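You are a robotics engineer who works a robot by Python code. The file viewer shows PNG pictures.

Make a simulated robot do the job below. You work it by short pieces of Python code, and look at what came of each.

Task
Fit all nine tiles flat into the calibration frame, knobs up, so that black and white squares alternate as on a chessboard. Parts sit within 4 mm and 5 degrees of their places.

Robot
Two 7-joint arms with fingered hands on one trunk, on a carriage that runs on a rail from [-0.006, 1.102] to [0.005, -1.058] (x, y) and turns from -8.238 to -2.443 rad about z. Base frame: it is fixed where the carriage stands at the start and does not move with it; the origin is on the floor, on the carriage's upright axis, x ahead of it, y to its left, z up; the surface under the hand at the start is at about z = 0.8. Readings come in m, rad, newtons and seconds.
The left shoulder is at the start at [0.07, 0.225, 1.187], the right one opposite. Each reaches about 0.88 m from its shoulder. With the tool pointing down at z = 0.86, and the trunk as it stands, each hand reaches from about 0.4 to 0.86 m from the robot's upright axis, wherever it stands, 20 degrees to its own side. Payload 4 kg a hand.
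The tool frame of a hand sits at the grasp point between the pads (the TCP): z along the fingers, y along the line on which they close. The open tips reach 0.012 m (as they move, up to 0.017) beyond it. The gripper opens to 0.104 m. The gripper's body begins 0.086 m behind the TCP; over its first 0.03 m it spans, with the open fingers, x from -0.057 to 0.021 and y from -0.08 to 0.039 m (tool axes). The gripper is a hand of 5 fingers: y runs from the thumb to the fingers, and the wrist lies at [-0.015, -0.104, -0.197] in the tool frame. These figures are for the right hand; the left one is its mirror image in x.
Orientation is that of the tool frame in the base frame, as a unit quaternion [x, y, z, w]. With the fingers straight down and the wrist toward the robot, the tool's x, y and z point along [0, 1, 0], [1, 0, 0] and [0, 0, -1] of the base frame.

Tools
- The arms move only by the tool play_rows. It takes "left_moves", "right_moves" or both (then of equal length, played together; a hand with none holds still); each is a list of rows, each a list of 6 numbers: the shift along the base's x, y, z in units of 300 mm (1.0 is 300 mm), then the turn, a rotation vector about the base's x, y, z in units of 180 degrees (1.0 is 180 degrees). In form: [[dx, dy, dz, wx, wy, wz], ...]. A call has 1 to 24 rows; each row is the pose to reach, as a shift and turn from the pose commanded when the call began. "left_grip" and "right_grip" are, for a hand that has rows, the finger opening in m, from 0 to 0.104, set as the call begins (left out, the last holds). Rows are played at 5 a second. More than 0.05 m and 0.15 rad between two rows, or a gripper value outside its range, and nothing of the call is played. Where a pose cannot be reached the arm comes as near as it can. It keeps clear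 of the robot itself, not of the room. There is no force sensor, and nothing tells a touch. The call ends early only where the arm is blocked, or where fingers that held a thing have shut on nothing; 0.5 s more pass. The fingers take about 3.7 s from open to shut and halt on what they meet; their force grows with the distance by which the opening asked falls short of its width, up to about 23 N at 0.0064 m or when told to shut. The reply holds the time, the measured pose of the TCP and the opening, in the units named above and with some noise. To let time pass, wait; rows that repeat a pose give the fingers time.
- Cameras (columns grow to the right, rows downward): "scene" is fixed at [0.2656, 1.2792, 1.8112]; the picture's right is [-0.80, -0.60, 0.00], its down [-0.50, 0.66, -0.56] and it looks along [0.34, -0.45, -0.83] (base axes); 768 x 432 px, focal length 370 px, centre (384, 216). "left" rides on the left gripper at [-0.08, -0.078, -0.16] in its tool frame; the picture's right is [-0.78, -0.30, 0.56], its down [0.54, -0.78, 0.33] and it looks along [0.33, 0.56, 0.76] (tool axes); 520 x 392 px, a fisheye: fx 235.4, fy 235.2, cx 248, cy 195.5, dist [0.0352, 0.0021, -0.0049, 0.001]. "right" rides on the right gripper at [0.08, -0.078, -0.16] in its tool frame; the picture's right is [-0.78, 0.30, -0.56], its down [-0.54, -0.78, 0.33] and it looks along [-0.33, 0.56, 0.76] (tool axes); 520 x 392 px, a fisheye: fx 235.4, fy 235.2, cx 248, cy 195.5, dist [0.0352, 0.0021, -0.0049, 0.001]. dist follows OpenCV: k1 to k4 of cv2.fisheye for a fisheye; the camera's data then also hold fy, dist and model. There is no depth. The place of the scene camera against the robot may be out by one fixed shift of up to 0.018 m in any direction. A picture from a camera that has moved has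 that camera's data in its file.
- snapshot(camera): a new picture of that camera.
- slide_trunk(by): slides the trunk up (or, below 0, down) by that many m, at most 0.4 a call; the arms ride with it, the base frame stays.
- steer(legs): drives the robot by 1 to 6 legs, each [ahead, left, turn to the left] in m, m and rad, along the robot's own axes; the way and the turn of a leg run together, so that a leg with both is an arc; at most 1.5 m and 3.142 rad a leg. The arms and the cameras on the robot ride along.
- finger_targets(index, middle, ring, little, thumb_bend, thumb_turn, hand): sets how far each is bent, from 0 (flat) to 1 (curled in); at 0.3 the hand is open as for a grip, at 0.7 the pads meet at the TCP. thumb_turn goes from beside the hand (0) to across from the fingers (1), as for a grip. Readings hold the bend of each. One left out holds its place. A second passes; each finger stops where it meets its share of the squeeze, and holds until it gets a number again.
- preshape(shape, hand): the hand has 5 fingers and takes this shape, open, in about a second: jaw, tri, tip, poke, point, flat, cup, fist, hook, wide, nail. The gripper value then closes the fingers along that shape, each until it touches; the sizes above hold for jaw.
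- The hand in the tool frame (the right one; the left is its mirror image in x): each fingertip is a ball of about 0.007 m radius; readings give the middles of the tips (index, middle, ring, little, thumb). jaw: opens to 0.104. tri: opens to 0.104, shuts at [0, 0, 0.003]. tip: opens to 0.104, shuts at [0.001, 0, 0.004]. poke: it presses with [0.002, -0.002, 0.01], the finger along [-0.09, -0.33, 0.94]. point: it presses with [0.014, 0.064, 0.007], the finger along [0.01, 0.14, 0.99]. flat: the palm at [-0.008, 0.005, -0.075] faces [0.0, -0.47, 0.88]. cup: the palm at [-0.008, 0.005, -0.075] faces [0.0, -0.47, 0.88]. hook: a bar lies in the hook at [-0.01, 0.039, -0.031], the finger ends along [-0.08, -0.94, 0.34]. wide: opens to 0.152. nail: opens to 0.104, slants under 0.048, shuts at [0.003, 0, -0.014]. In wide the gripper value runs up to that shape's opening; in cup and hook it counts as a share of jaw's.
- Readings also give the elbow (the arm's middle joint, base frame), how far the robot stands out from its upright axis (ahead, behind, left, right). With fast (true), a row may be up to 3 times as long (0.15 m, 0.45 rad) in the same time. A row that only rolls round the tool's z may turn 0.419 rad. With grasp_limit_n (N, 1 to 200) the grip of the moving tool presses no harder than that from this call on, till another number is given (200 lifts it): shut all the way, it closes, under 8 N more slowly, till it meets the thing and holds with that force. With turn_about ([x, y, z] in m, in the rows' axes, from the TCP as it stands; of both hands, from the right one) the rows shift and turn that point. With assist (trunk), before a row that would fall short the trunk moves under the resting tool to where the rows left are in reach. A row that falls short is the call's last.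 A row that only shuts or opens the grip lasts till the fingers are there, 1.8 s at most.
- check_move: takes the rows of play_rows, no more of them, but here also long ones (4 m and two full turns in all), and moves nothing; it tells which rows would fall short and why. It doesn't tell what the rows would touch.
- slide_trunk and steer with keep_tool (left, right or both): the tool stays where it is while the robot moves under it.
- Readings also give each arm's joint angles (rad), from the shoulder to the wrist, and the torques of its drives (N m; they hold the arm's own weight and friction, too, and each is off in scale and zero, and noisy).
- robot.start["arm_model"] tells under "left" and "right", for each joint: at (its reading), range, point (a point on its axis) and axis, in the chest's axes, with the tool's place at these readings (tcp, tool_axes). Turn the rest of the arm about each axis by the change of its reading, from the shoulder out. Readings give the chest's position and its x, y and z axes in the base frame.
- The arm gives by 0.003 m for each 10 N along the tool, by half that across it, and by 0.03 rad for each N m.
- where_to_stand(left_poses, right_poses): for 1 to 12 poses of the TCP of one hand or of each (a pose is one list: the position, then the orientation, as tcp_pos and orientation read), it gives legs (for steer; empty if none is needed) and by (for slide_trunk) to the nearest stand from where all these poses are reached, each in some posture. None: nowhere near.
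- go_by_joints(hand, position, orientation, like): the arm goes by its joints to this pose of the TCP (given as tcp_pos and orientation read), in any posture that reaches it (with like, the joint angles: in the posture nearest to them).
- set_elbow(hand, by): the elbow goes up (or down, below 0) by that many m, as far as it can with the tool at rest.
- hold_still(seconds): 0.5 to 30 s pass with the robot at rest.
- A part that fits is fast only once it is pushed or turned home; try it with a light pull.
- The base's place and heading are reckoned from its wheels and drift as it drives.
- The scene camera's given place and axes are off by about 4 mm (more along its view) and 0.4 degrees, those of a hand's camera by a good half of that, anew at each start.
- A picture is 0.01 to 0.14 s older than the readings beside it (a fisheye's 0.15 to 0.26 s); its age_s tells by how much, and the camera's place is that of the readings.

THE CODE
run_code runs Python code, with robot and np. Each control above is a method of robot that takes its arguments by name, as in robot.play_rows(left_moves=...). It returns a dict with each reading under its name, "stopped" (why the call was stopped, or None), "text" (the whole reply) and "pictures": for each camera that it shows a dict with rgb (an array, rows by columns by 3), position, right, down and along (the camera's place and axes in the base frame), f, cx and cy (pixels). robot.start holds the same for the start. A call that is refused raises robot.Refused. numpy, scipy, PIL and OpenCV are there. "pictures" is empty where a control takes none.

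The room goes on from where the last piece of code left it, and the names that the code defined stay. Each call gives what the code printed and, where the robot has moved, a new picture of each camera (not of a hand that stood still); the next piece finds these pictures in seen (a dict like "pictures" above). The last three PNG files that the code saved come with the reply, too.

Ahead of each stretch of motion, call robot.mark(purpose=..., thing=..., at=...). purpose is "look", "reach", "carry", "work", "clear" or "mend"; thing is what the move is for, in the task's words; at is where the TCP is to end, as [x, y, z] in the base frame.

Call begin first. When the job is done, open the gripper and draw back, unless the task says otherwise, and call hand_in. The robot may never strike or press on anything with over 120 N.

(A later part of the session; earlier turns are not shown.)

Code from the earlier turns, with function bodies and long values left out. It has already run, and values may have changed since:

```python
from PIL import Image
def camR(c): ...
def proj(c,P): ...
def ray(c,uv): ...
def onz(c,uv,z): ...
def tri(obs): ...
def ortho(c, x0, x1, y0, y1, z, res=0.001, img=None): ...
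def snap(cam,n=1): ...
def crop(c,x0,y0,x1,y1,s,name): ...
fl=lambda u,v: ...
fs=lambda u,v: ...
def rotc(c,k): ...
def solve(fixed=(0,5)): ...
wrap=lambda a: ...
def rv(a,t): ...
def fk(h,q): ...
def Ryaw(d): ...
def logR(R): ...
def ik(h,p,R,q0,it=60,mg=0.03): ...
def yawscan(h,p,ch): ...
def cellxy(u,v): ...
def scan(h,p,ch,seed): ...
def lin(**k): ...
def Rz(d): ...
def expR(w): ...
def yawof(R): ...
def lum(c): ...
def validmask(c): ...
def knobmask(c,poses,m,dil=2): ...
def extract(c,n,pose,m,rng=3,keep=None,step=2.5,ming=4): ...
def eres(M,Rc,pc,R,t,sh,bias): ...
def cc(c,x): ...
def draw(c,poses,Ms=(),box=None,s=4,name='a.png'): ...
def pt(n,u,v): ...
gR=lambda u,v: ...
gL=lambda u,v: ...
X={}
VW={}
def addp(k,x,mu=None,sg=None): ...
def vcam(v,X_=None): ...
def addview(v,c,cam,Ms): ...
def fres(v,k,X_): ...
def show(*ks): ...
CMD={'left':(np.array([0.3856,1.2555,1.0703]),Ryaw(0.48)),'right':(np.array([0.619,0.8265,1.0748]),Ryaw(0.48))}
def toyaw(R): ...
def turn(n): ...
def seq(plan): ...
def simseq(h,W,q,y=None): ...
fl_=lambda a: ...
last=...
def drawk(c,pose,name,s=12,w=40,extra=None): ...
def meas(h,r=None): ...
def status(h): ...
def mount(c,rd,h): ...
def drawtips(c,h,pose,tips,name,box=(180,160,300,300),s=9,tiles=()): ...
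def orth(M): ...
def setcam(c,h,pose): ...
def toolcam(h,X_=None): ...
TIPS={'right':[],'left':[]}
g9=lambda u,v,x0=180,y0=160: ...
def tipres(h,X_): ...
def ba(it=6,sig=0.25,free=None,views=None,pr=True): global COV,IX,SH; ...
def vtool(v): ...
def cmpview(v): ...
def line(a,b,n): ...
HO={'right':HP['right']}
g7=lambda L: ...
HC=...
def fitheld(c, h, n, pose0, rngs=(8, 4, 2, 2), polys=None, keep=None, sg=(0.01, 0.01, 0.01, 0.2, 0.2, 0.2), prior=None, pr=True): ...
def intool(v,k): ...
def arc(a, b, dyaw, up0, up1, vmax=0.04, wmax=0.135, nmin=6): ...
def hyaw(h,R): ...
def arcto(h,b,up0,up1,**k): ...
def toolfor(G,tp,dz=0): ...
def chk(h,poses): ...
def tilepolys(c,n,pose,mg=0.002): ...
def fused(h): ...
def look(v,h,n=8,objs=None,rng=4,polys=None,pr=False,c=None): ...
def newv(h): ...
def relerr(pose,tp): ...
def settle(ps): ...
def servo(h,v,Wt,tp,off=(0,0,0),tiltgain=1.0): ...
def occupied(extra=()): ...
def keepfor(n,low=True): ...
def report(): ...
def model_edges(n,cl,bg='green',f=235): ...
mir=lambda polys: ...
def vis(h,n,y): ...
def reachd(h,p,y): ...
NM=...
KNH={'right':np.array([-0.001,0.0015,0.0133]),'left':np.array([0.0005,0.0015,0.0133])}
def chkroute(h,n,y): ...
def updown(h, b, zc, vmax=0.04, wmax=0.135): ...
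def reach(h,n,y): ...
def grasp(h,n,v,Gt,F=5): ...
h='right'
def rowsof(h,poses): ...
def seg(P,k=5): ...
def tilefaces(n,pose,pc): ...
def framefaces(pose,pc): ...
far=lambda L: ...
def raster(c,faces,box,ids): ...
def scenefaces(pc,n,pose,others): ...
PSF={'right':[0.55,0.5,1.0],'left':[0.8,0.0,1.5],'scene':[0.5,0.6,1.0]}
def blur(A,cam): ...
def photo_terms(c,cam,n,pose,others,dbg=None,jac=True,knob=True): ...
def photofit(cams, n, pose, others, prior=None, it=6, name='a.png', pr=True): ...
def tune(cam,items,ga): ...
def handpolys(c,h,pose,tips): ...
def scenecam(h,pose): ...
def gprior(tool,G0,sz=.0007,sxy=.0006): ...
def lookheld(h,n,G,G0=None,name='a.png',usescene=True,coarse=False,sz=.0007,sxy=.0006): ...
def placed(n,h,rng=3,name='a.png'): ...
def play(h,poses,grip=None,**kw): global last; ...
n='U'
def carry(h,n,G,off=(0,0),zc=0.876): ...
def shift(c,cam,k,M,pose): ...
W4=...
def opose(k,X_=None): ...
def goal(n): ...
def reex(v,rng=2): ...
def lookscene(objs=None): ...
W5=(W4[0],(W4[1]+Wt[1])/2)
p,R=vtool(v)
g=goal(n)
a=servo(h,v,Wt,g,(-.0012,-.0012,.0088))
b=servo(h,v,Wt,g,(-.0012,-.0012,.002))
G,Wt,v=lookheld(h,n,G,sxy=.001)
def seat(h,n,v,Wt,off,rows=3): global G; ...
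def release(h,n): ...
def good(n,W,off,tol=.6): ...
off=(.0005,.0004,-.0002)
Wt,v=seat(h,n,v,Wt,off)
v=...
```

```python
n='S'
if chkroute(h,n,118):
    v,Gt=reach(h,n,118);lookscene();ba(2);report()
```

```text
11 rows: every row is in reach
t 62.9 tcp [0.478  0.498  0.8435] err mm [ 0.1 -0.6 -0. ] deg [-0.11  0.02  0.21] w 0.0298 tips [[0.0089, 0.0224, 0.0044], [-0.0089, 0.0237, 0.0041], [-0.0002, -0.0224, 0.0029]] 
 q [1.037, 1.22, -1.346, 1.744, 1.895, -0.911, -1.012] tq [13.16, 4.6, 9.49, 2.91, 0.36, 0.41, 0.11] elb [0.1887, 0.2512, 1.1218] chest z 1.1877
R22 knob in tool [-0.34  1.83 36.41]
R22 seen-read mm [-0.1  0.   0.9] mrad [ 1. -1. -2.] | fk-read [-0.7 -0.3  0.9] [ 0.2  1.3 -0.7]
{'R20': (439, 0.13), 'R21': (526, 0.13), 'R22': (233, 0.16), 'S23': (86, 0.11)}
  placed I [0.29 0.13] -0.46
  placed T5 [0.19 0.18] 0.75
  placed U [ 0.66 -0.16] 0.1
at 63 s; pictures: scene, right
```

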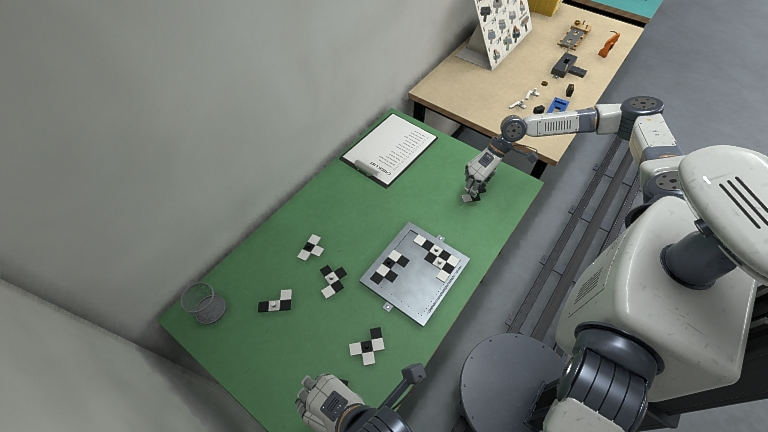

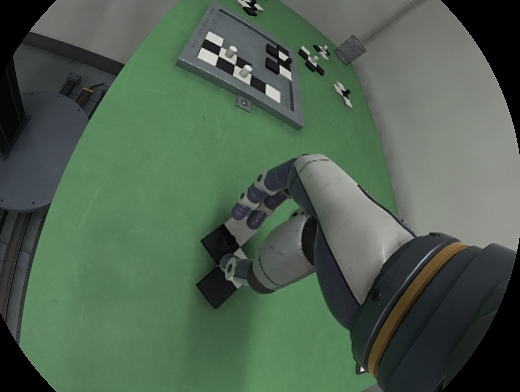

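```python
G=G0=grasp(h,n,v,Gt,F=4)
G,Wt,v=carry(h,n,G,(.0012,-.0012));report()
```

```text
t 65.3 tcp [0.4772 0.499  0.8211] err mm [-0.6 -0.2  0.5] deg [-0.11  0.02  0.21] w 0.0077 tips [[0.0079, 0.0079, 0.004], [-0.0088, 0.0101, 0.0048], [0.0003, -0.0119, 0.0036]] 
 q [0.997, 1.197, -1.353, 1.712, 1.888, -0.874, -1.044] tq [12.66, 5.41, 9.44, 2.94, 0.42, 0.46, 0.03] elb [0.1938, 0.256, 1.1128] chest z 1.1877
held S N 91 res 0.09 out 0 t [-0.42  0.02 11.87] normal deg [-1.71  0.64] yaw 150.86 sd [0.28 0.18 0.67] [1.33 0.9  0.51]
turned in closing -1.7
18 rows: every row is in reach
t 69.0 tcp [0.4108 0.9032 0.8382] err mm [-0.2  0.3 -0.7] deg [-0.13 -0.03 -0.13] w 0.0065 tips [[0.0091, 0.008, 0.0037], [-0.0088, 0.0101, 0.0048], [0.0003, -0.0119, 0.0036]] 
 q [1.169, 0.227, -1.513, 1.552, 1.656, -1.054, -0.897] tq [17.87, -1.17, 9.15, 5.08, 0.36, 0.69, 0.1] elb [0.3757, 0.5076, 1.0572] chest z 1.1881
held S N 90 res 0.10 out 1 t [-0.71  0.1  12.26] normal deg [-1.1  1.1] yaw 151.17 sd [0.26 0.15 0.54] [1.1  0.88 0.44]
photo S it 5 [('right', 1942, 0.45), ('scene', 192, 2.16)] sd [0.11 0.13 0.27] [0.44 0.36 0.19]
 in tool [-0.65  0.05 12.06] [-1.42  1.01] 151.25
R24 tile-goal mm [ 2.05 -1.35 13.61] deg [-0.33 -0.37  0.1 ] | seen-cmd [ 0.6 -0.3  0.7] [-0.15  0.06 -0.27]
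  placed I [0.26 0.17] -0.46
  placed T5 [0.16 0.22] 0.76
  placed U [ 0.66 -0.14] 0.12
at 69 s; pictures: scene, right, a.png, b.png
```

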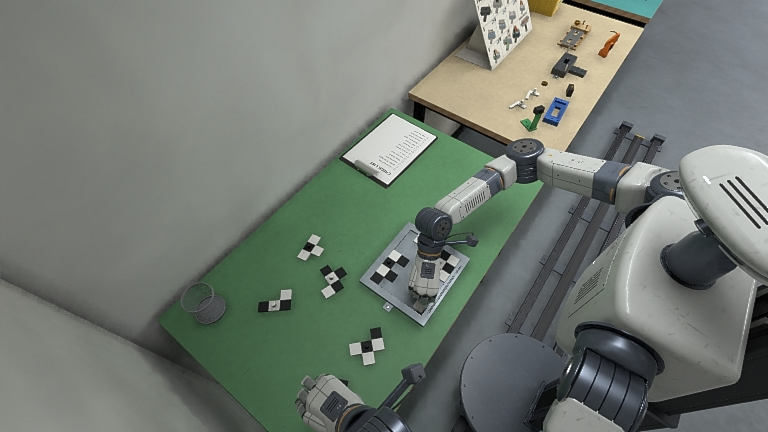

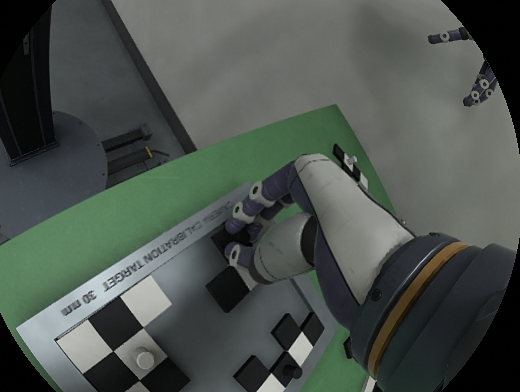

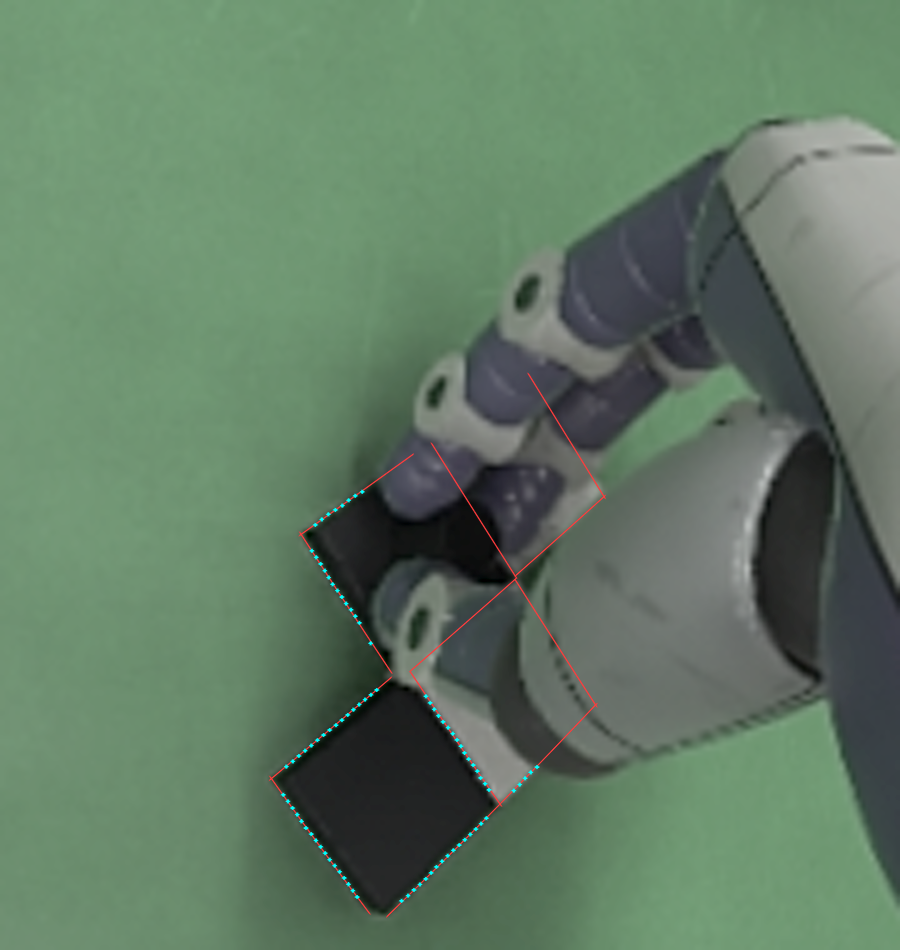

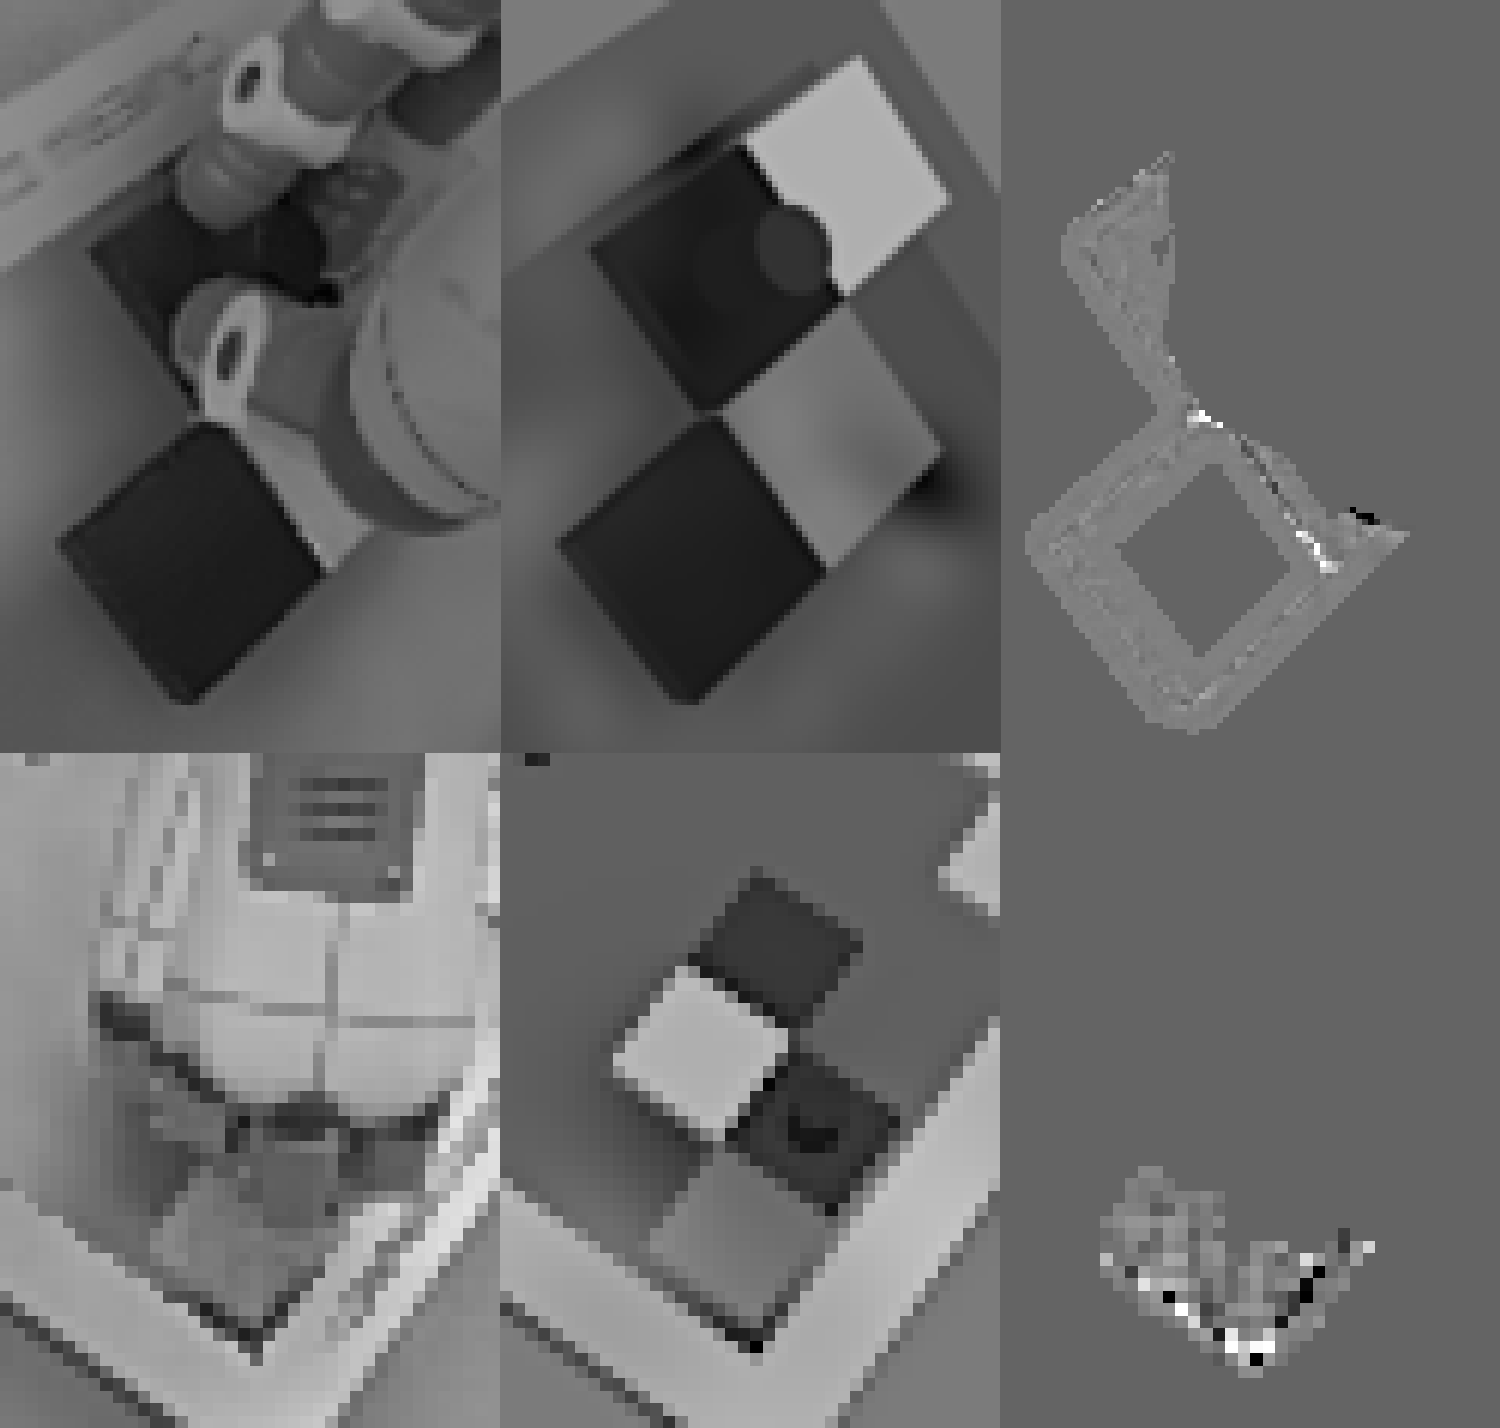

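```python
g=goal(n);off=(-.0005,.0005,-.0001)
a=servo(h,v,Wt,g,(.0012,-.0012,.009));b=servo(h,v,Wt,g,(.001,-.001,.003));e=servo(h,v,Wt,g,off)
play(h,settle([a,b]+line(b,e,2)));status(h)
G,Wt,v=lookheld(h,n,G,sxy=.001,name='b.png')
if good(n,Wt,off): v=release(h,n)
```

```text
t 70.3 tcp [0.4089 0.9047 0.8257] err mm [ 0.3 -0.   0.5] deg [-0.08 -0.06 -0.16] w 0.0065 tips [[0.0078, 0.0088, 0.004], [-0.0088, 0.0101, 0.0048], [0.0003, -0.0119, 0.0036]] 
 q [1.141, 0.222, -1.518, 1.536, 1.646, -1.037, -0.915] tq [16.64, -1.37, 8.16, 4.82, 0.43, 0.4, 0.07] elb [0.3746, 0.5114, 1.0497] chest z 1.1881
photo S it 2 [('right', 1936, 0.5), ('scene', 177, 2.06)] sd [0.09 0.11 0.21] [0.39 0.29 0.16]
 in tool [-0.58 -0.07 11.87] [-2.07  0.73] 151.75
R25 tile-goal mm [-0.28  0.65  0.65] deg [0.03 0.63 0.57] | seen-cmd [ 0.8 -0.1  1.2] [-0.05 -0.   -0.21]
t 71.9 tcp [0.4085 0.9047 0.8252] err mm [-0.1 -0.   0. ] deg [-0.08 -0.06 -0.16] w 0.0309 tips [[0.0093, 0.022, 0.0042], [-0.0091, 0.0226, 0.0038], [-0.0008, -0.0227, 0.003]] 
 q [1.14, 0.222, -1.52, 1.536, 1.646, -1.037, -0.916] tq [18.12, -1.66, 9.31, 4.53, 0.41, 0.6, 0.03] elb [0.3746, 0.5114, 1.0497] chest z 1.1881
photo S it 11 [('right', 2172, 0.37), ('scene', 158, 2.62)] sd [0.07 0.09 0.16] [0.3  0.25 0.14]
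free fit [-1.01  0.63  0.37] [0.35 0.21 0.24]
  placed I [0.24 0.18] -0.46
  placed T5 [0.13 0.24] 0.76
  placed U [ 0.66 -0.12] 0.14
  placed S [-0.82  0.88] -0.11
at 72 s; pictures: scene, right, b.png, a.png
```

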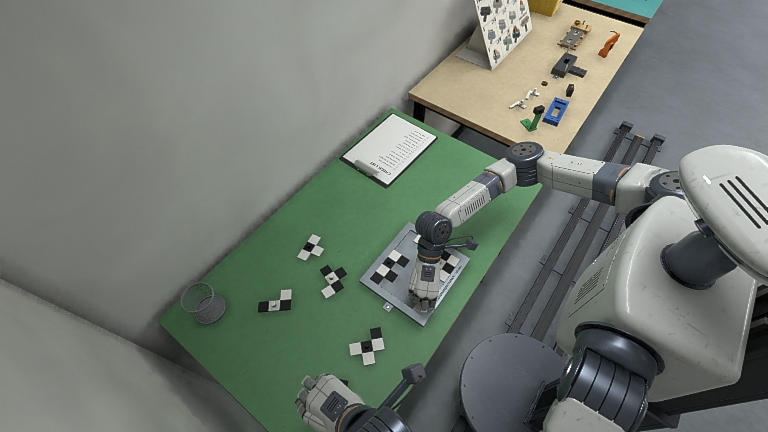

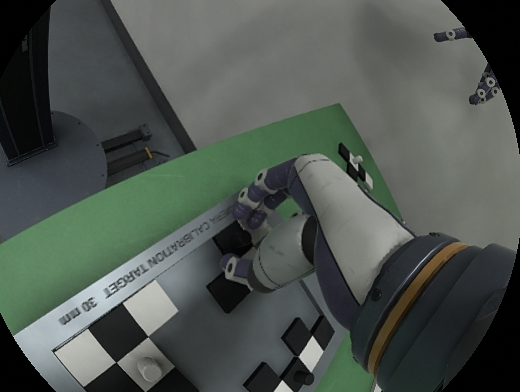

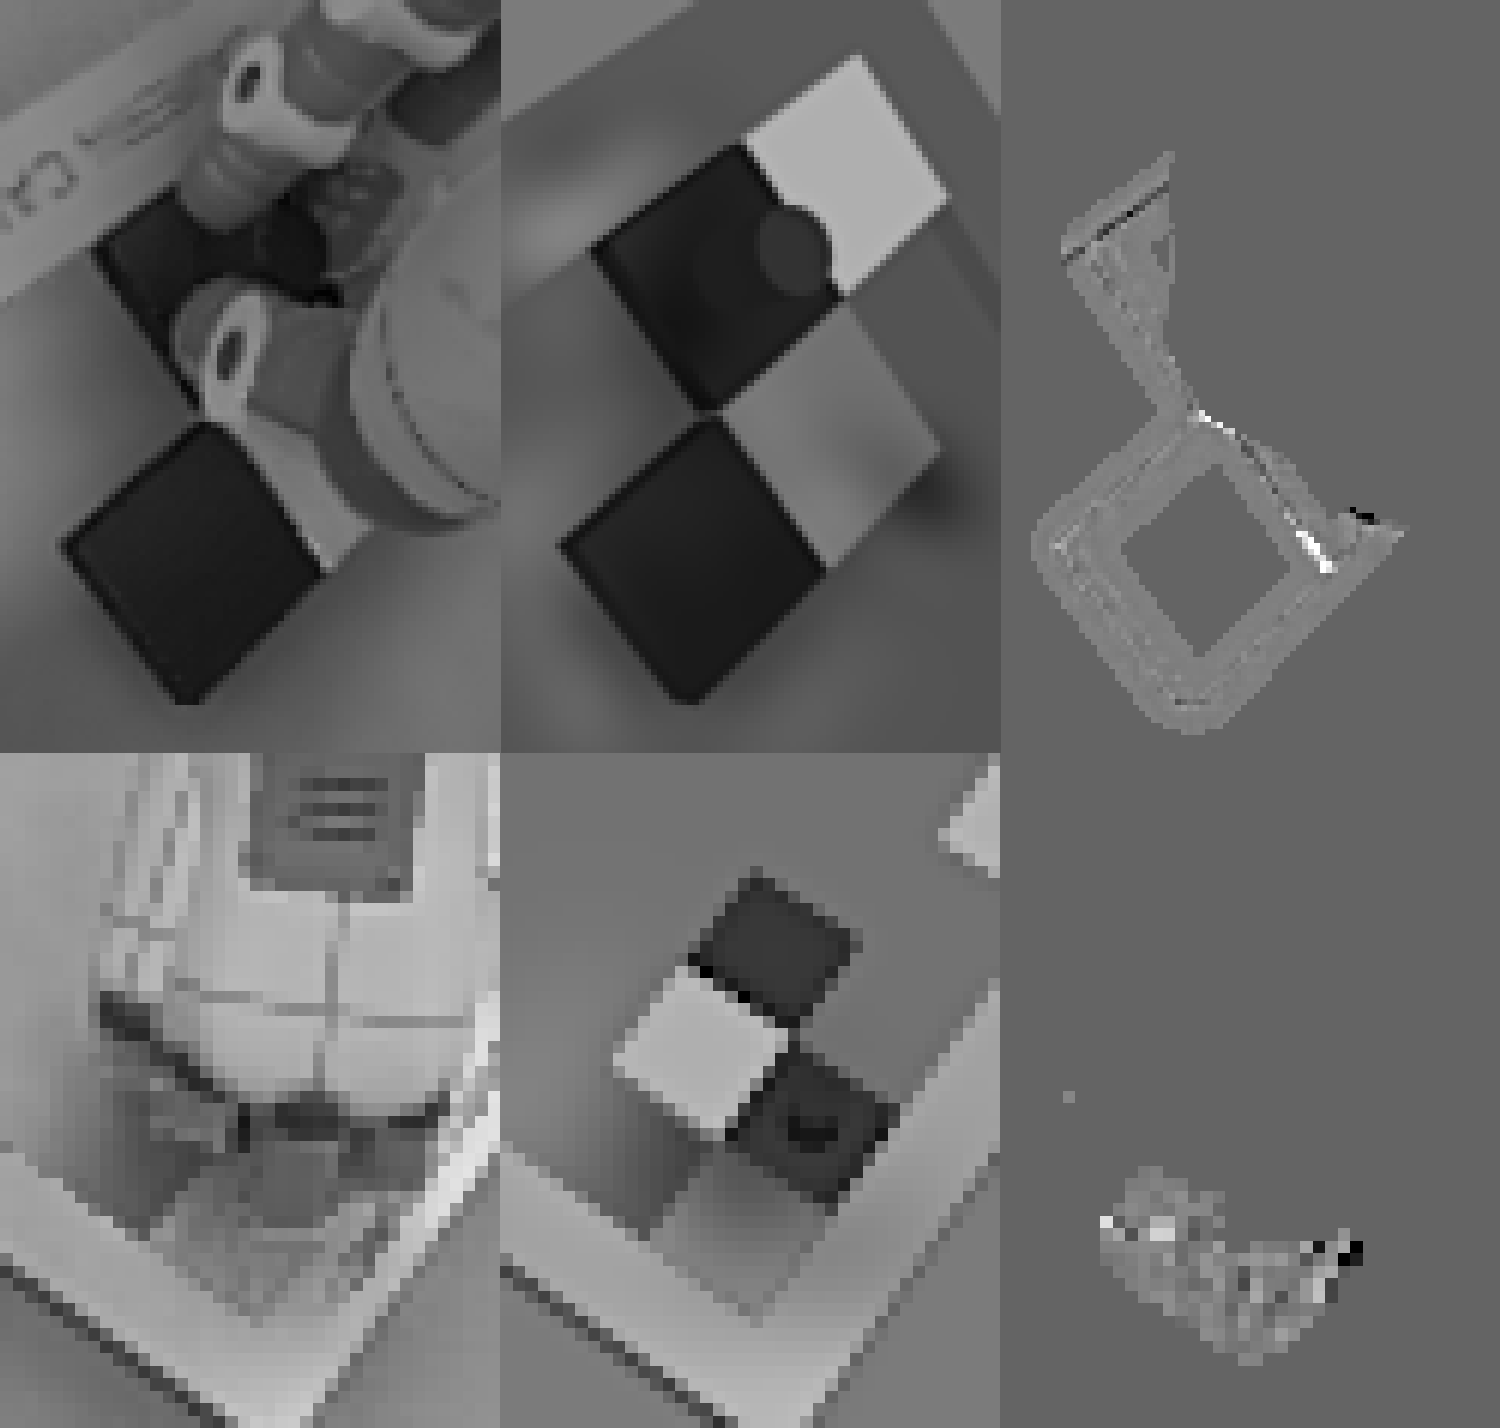

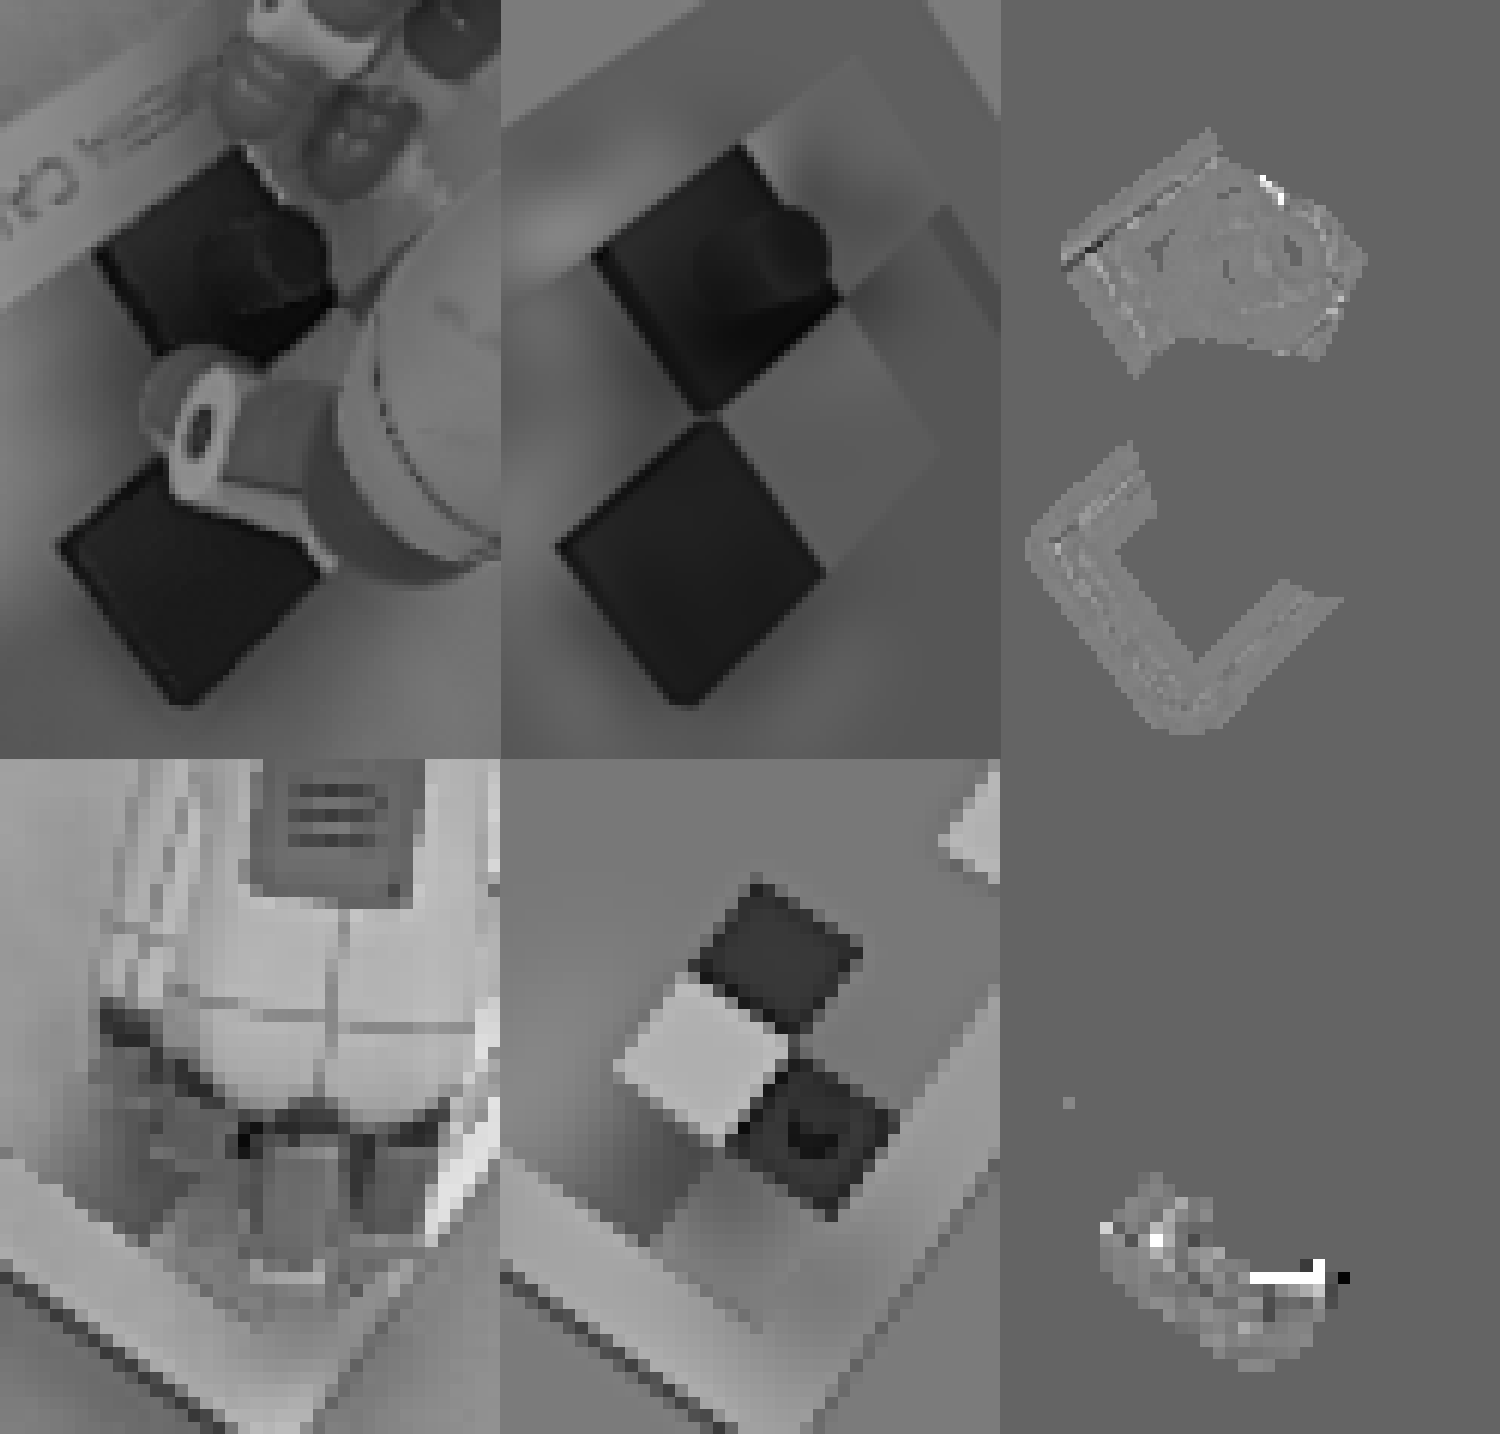

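```python
def play2(pl,pr_,gl=None,gr=None):
    global last
    N=max(len(pl),len(pr_));pl=pl+[pl[-1]]*(N-len(pl));pr_=pr_+[pr_[-1]]*(N-len(pr_));a={}
    if gl is not None:a['left_grip']=gl
    if gr is not None:a['right_grip']=gr
    r=robot.play_rows(left_moves=[fl_(x) for x in rowsof('left',pl)],right_moves=[fl_(x) for x in rowsof('right',pr_)],**a);last=r;CMD['left']=pl[-1];CMD['right']=pr_[-1]
    if r['stopped']: print(r['text']);raise RuntimeError('stopped')
print(meas('left')[0],CMD['left'][0])
park=(np.array([0.50,0.56,0.90]),Ryaw(42));pr_=settle(updown('right',park,0.90))
h='left';n='Y';y=10;R=Ryaw(y-turn(n));p=opose(n)[1]-R@KNH[h]
pl=arcto(h,(p+[0,0,.028],R),-0.03,0.08,vmax=0.02);print(len(pl),len(pr_))
if chk('right',pr_) and chkroute(h,n,y):
    robot.mark(purpose='reach',thing=NM[n],at=fl_(p))
    last=robot.preshape(shape='tri',hand='left')
    play2(settle(pl),pr_,gl=0.03);status('left');status('right')
    c=setcam(snap(h,8),h,fused(h));drawtips(cc(c,X['heleft']),h,fused(h),last['left_fingertips'],'a.png',box=(196,160,316,300),tiles=[opose(n)])
```

```text
[0.385  1.2557 1.0707] [0.3856 1.2555 1.0703]
15 18
18 rows: every row is in reach
11 rows: every row is in reach
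t 76.5 tcp [0.4402 1.2413 0.8502] err mm [-0.7  0.1  1. ] deg [ 0.21  0.15 -0.14] w 0.0312 tips [[-0.0098, 0.0219, 0.0041], [0.0086, 0.0224, 0.0031], [0.0009, -0.0233, 0.0019]] 
 q [-0.162, 0.89, 0.133, 2.096, 0.433, -1.436, 0.899] tq [7.08, 11.84, 5.34, 4.46, -0.86, 0.39, 0.0] elb [0.0469, 1.2774, 0.9751] chest z 1.1877
t 76.5 tcp [0.5003 0.5594 0.9014] err mm [ 0.3 -0.6  1.4] deg [0.2  0.16 0.1 ] w 0.0311 tips [[0.0093, 0.022, 0.0042], [-0.0091, 0.0226, 0.0038], [-0.0008, -0.0227, 0.003]] 
 q [1.155, 1.19, -1.365, 2.019, 1.279, -0.831, 0.133] tq [13.11, 2.78, 9.15, 2.74, -0.19, 0.79, 0.04] elb [0.2039, 0.2543, 1.1326] chest z 1.1877
at 77 s; pictures: scene, right, left, a.png
```

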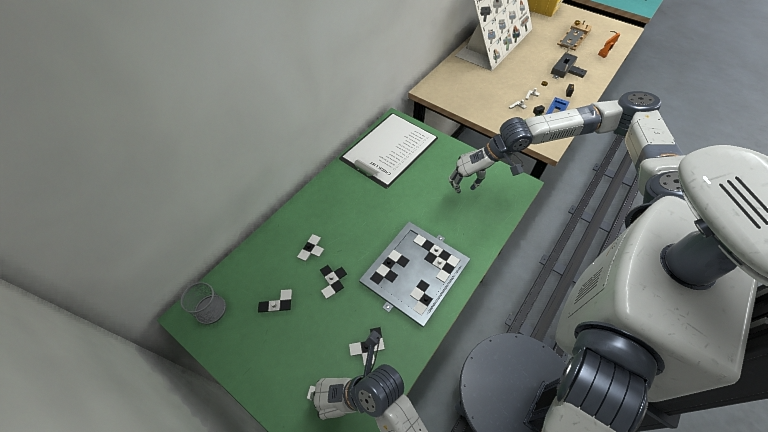

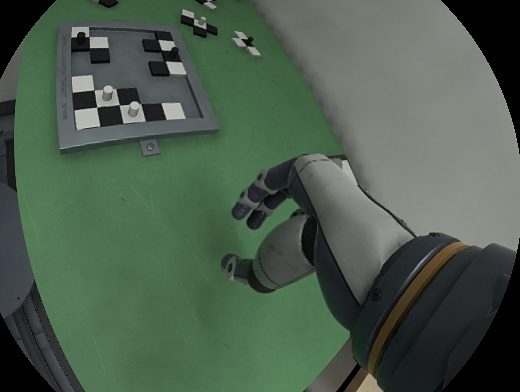

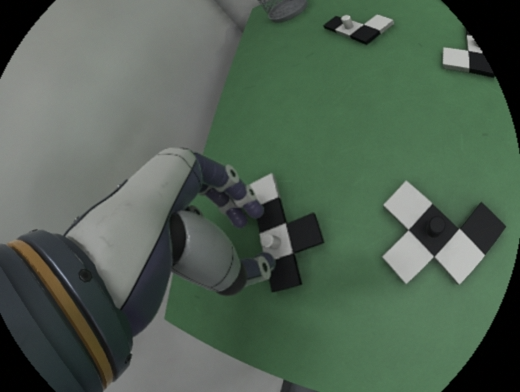

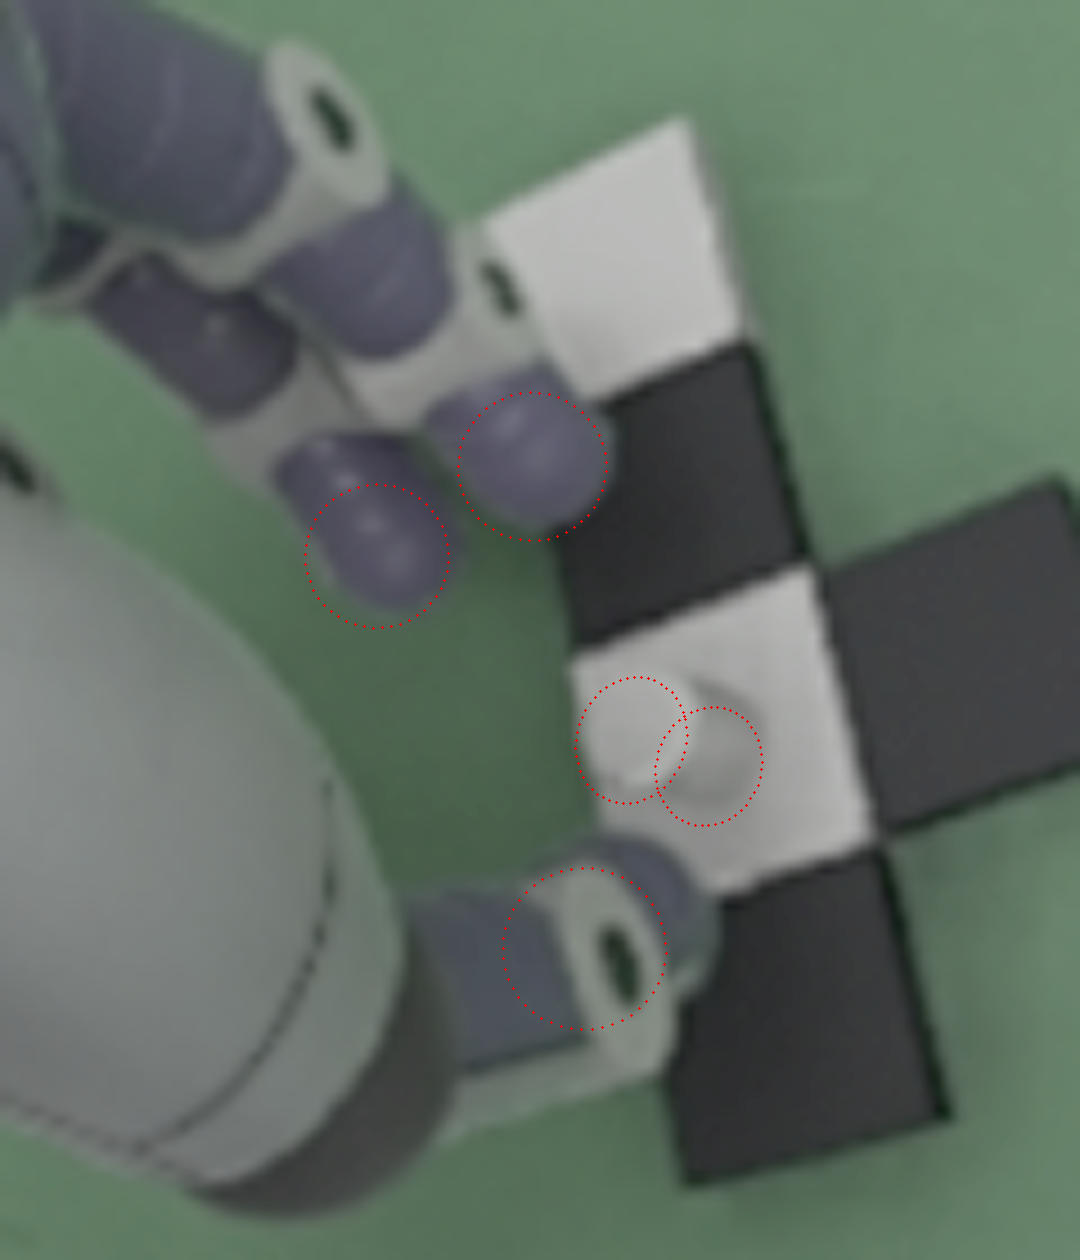

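```python
nomR=np.array([[.0085,.0222,.004],[-.0088,.0226,.004],[0,0,0],[0,0,0],[0,-.0228,.003]]);nomL=nomR*[-1,1,1]
vP=newv('right');cP=look(vP,'right',n=16,pr=True);lookscene()
drawtips(cP,'right',vtool(vP),nomR,'b.png',box=(181,160,301,300));Image.open('b.png').transpose(Image.FLIP_LEFT_RIGHT).save('b.png')
TIPS['left']=[(nomL[0],g9(543,458,196)),(nomL[1],g9(395,543,196)),(nomL[4],g9(632,915,196))]
ba(2);v=newv(h);c=look(v,h,pr=True);cmpview(v);show('heleft','heright','bleft');report()
Gt=intool(v,n);print(Gt[1]*1e3)
drawtips(c,h,vtool(v),nomL,'a.png',box=(196,160,316,300),tiles=[opose(n)])
```

```text
{'R24': (317, 0.11), 'R25': (309, 0.12), 'R26': (339, 0.12), 'R27': (293, 0.12)}
{'R25': (309, 0.12), 'R26': (339, 0.12), 'R27': (293, 0.12), 'S28': (101, 0.1)}
{'R26': (339, 0.12), 'R27': (293, 0.12), 'S28': (101, 0.1), 'L29': (318, 0.1)}
L29 seen-read mm [ 0.4 -0.8 -1.4] mrad [-4.2 -1.6  0.5] | fk-read [ 0.9 -1.2 -0.2] [-2.6  0.1 -0.3]
heleft [-1.3   1.7   3.82 -2.2   0.31  2.81] +- [0.41 0.42 0.82 1.72 1.8  1.97]
heright [ 3.7  -0.29 -5.24  1.53 -0.27  4.18] +- [0.33 0.26 0.5  0.79 0.68 0.95]
bleft [149.49] +- [12.37]
  placed I [0.24 0.17] -0.46
  placed T5 [0.12 0.23] 0.76
  placed U [ 0.67 -0.12] 0.14
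  placed S [-0.8   0.85] -0.11
[ 1.20456804  2.32789239 40.60111972]
at 77 s; pictures: b.png, a.png
```

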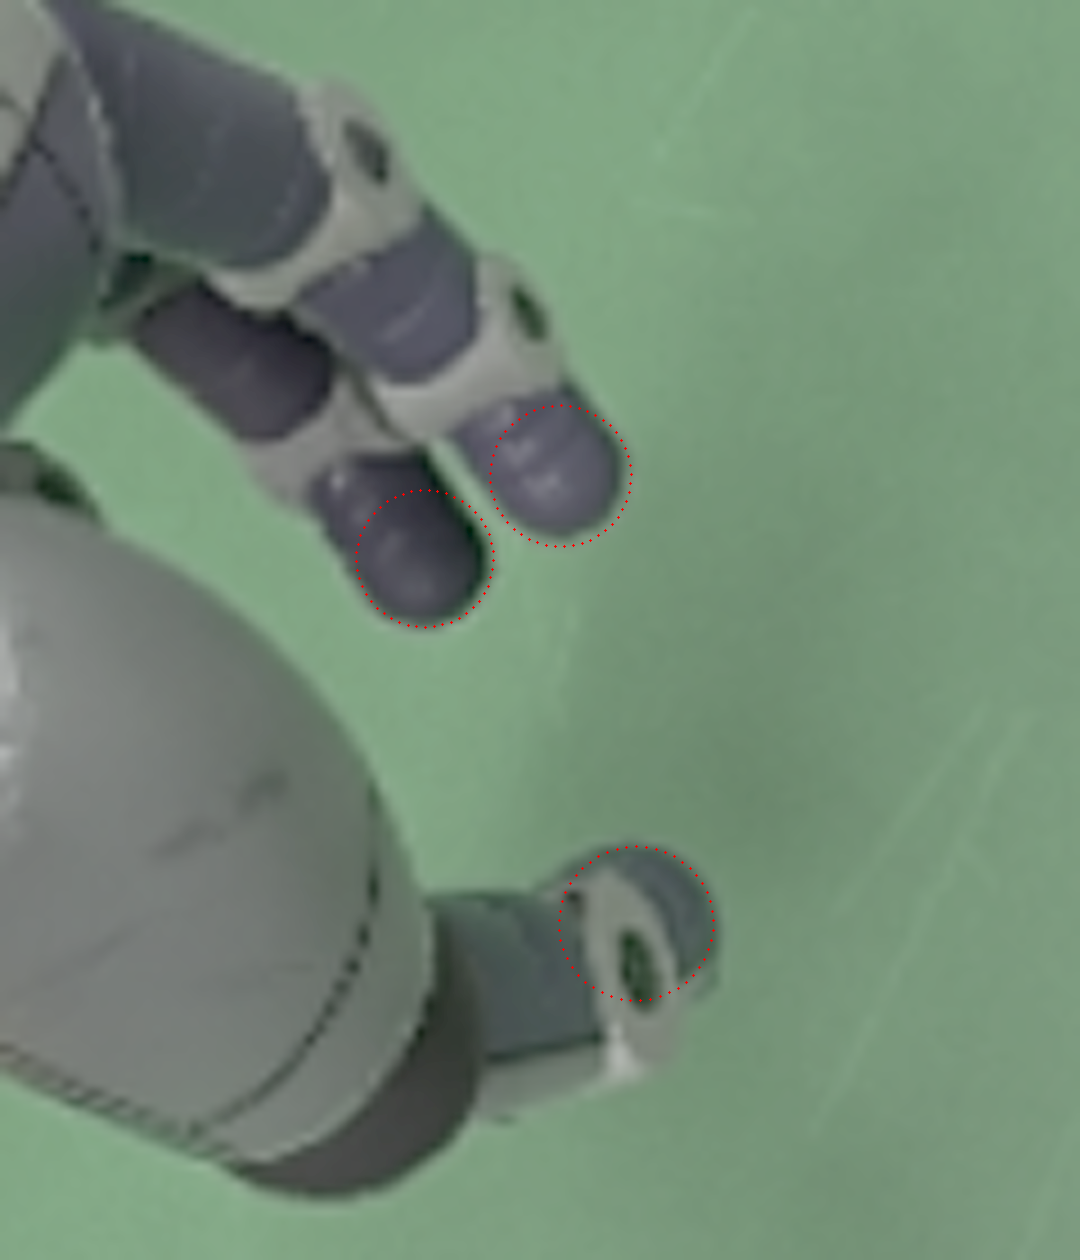

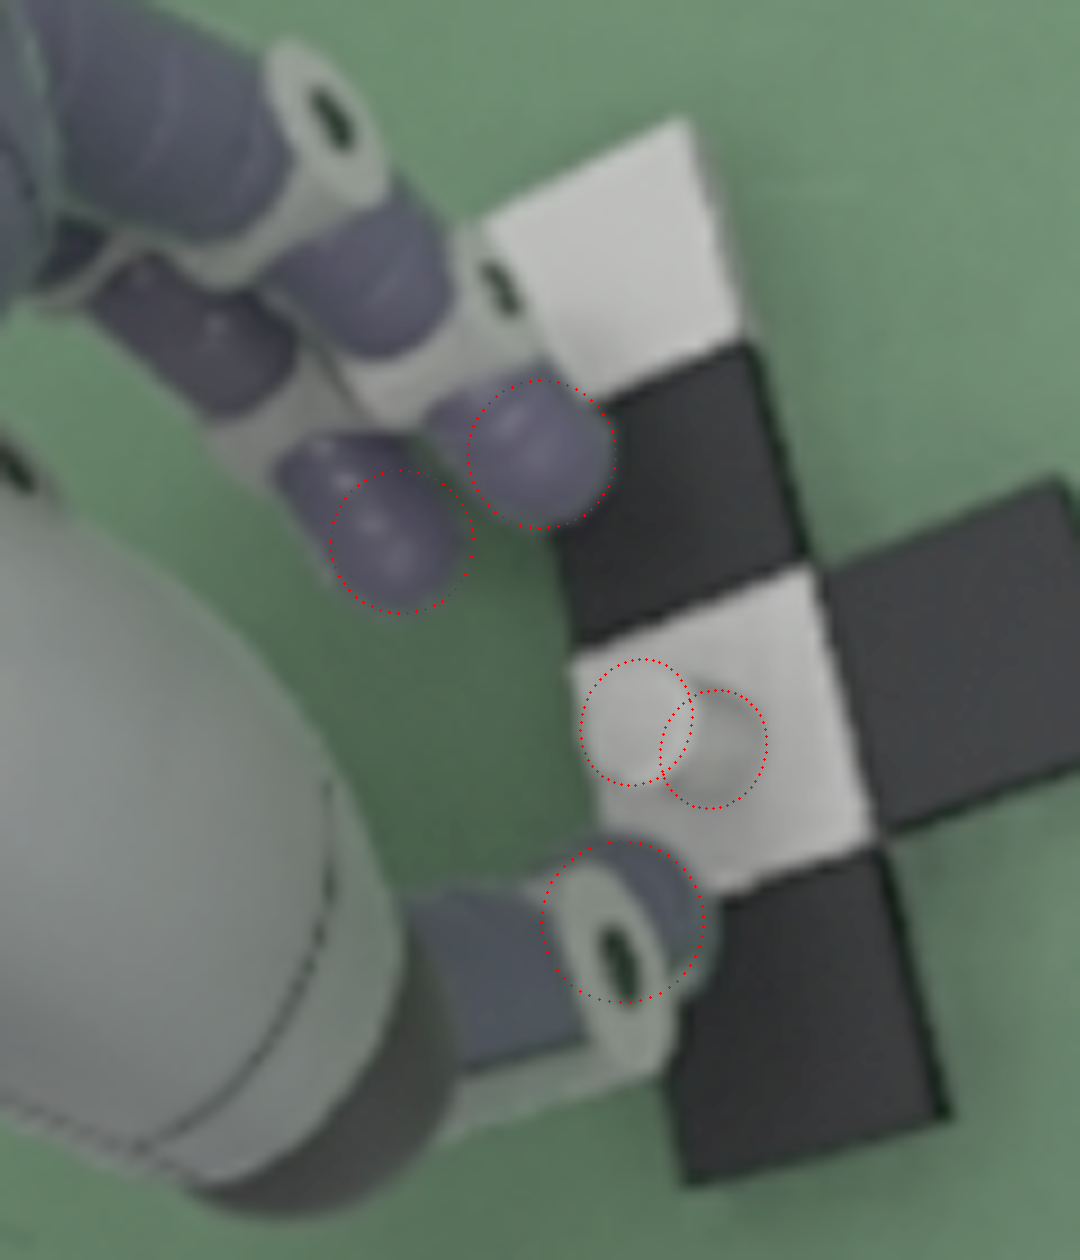

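```python
def mirp(polys):
    a=toolcam('right');b=toolcam('left');out=[]
    for pl in polys:
        for D in(0.125,0.19): out.append([tuple(q) for q in np.round(proj(b,(a['position']+D*ray(a,np.floor(np.array(pl,float))))*[-1,1,1]))])
    return out
HC['left']=mirp(HC['right']);HO['left']=mirp(HO['right']);VW[v]['c']['polys']=HO['left'];reex(v);ba(1,pr=False)
for ga in(1.2,1.5,1.9):
    tune('left',[(v,'Fb')],ga);e=relerr(photofit([(vcam(v),'left')],'Fb',opose('Fb'),[],name='b.png' if ga==1.5 else None),opose('Fb'));print(e[0].round(2),e[1].round(2))
    if ga==1.5: keepP=list(PSF['left'])
PSF['left']=keepP
KNH['left']=np.array([0.0002,0.0009,0.0135]);Gt=intool(v,n)
G=G0=grasp(h,n,v,Gt,F=4.5)
```

```text
left [np.float64(0.6656021118164064), np.float64(0.3262786865234375), 1.2] 0.28140330197606733
photo Fb it 2 [('left', 6123, 0.26)] sd [0.02 0.02 0.09] [0.11 0.15 0.03]
[-0.02 -0.01  0.24] [ 0.32  0.35 -0.01]
left [np.float64(0.6535266876220703), np.float64(0.3151939392089844), 1.5] 0.27161170818646835
photo Fb it 2 [('left', 6117, 0.26)] sd [0.02 0.02 0.09] [0.11 0.15 0.03]
[-0.02 -0.01  0.18] [ 0.27  0.27 -0.02]
left [np.float64(0.6383277893066406), np.float64(0.31089935302734373), 1.9] 0.3166747631224861
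photo Fb it 2 [('left', 6110, 0.31)] sd [0.02 0.02 0.08] [0.11 0.14 0.03]
[-0.01 -0.03  0.05] [ 0.19  0.19 -0.02]
t 78.9 tcp [0.4425 1.2415 0.8224] err mm [ 1.  -1.3  0.3] deg [ 0.21  0.15 -0.14] w 0.0093 tips [[-0.0088, 0.0101, 0.0034], [0.0093, 0.0103, 0.0027], [-0.0002, -0.0107, 0.0025]] 
 q [-0.18, 0.857, 0.101, 2.051, 0.382, -1.37, 0.897] tq [6.87, 11.77, 5.23, 4.5, -0.78, 0.34, -0.01] elb [0.0405, 1.2688, 0.968] chest z 1.1877
held Y N 152 res 0.10 out 0 t [ 1.16  2.17 13.6 ] normal deg [0.02 0.01] yaw -99.87 sd [0.12 0.14 0.29] [0.2  0.54 0.17]
turned in closing -0.3
at 79 s; pictures: scene, left, b.png, a.png
```

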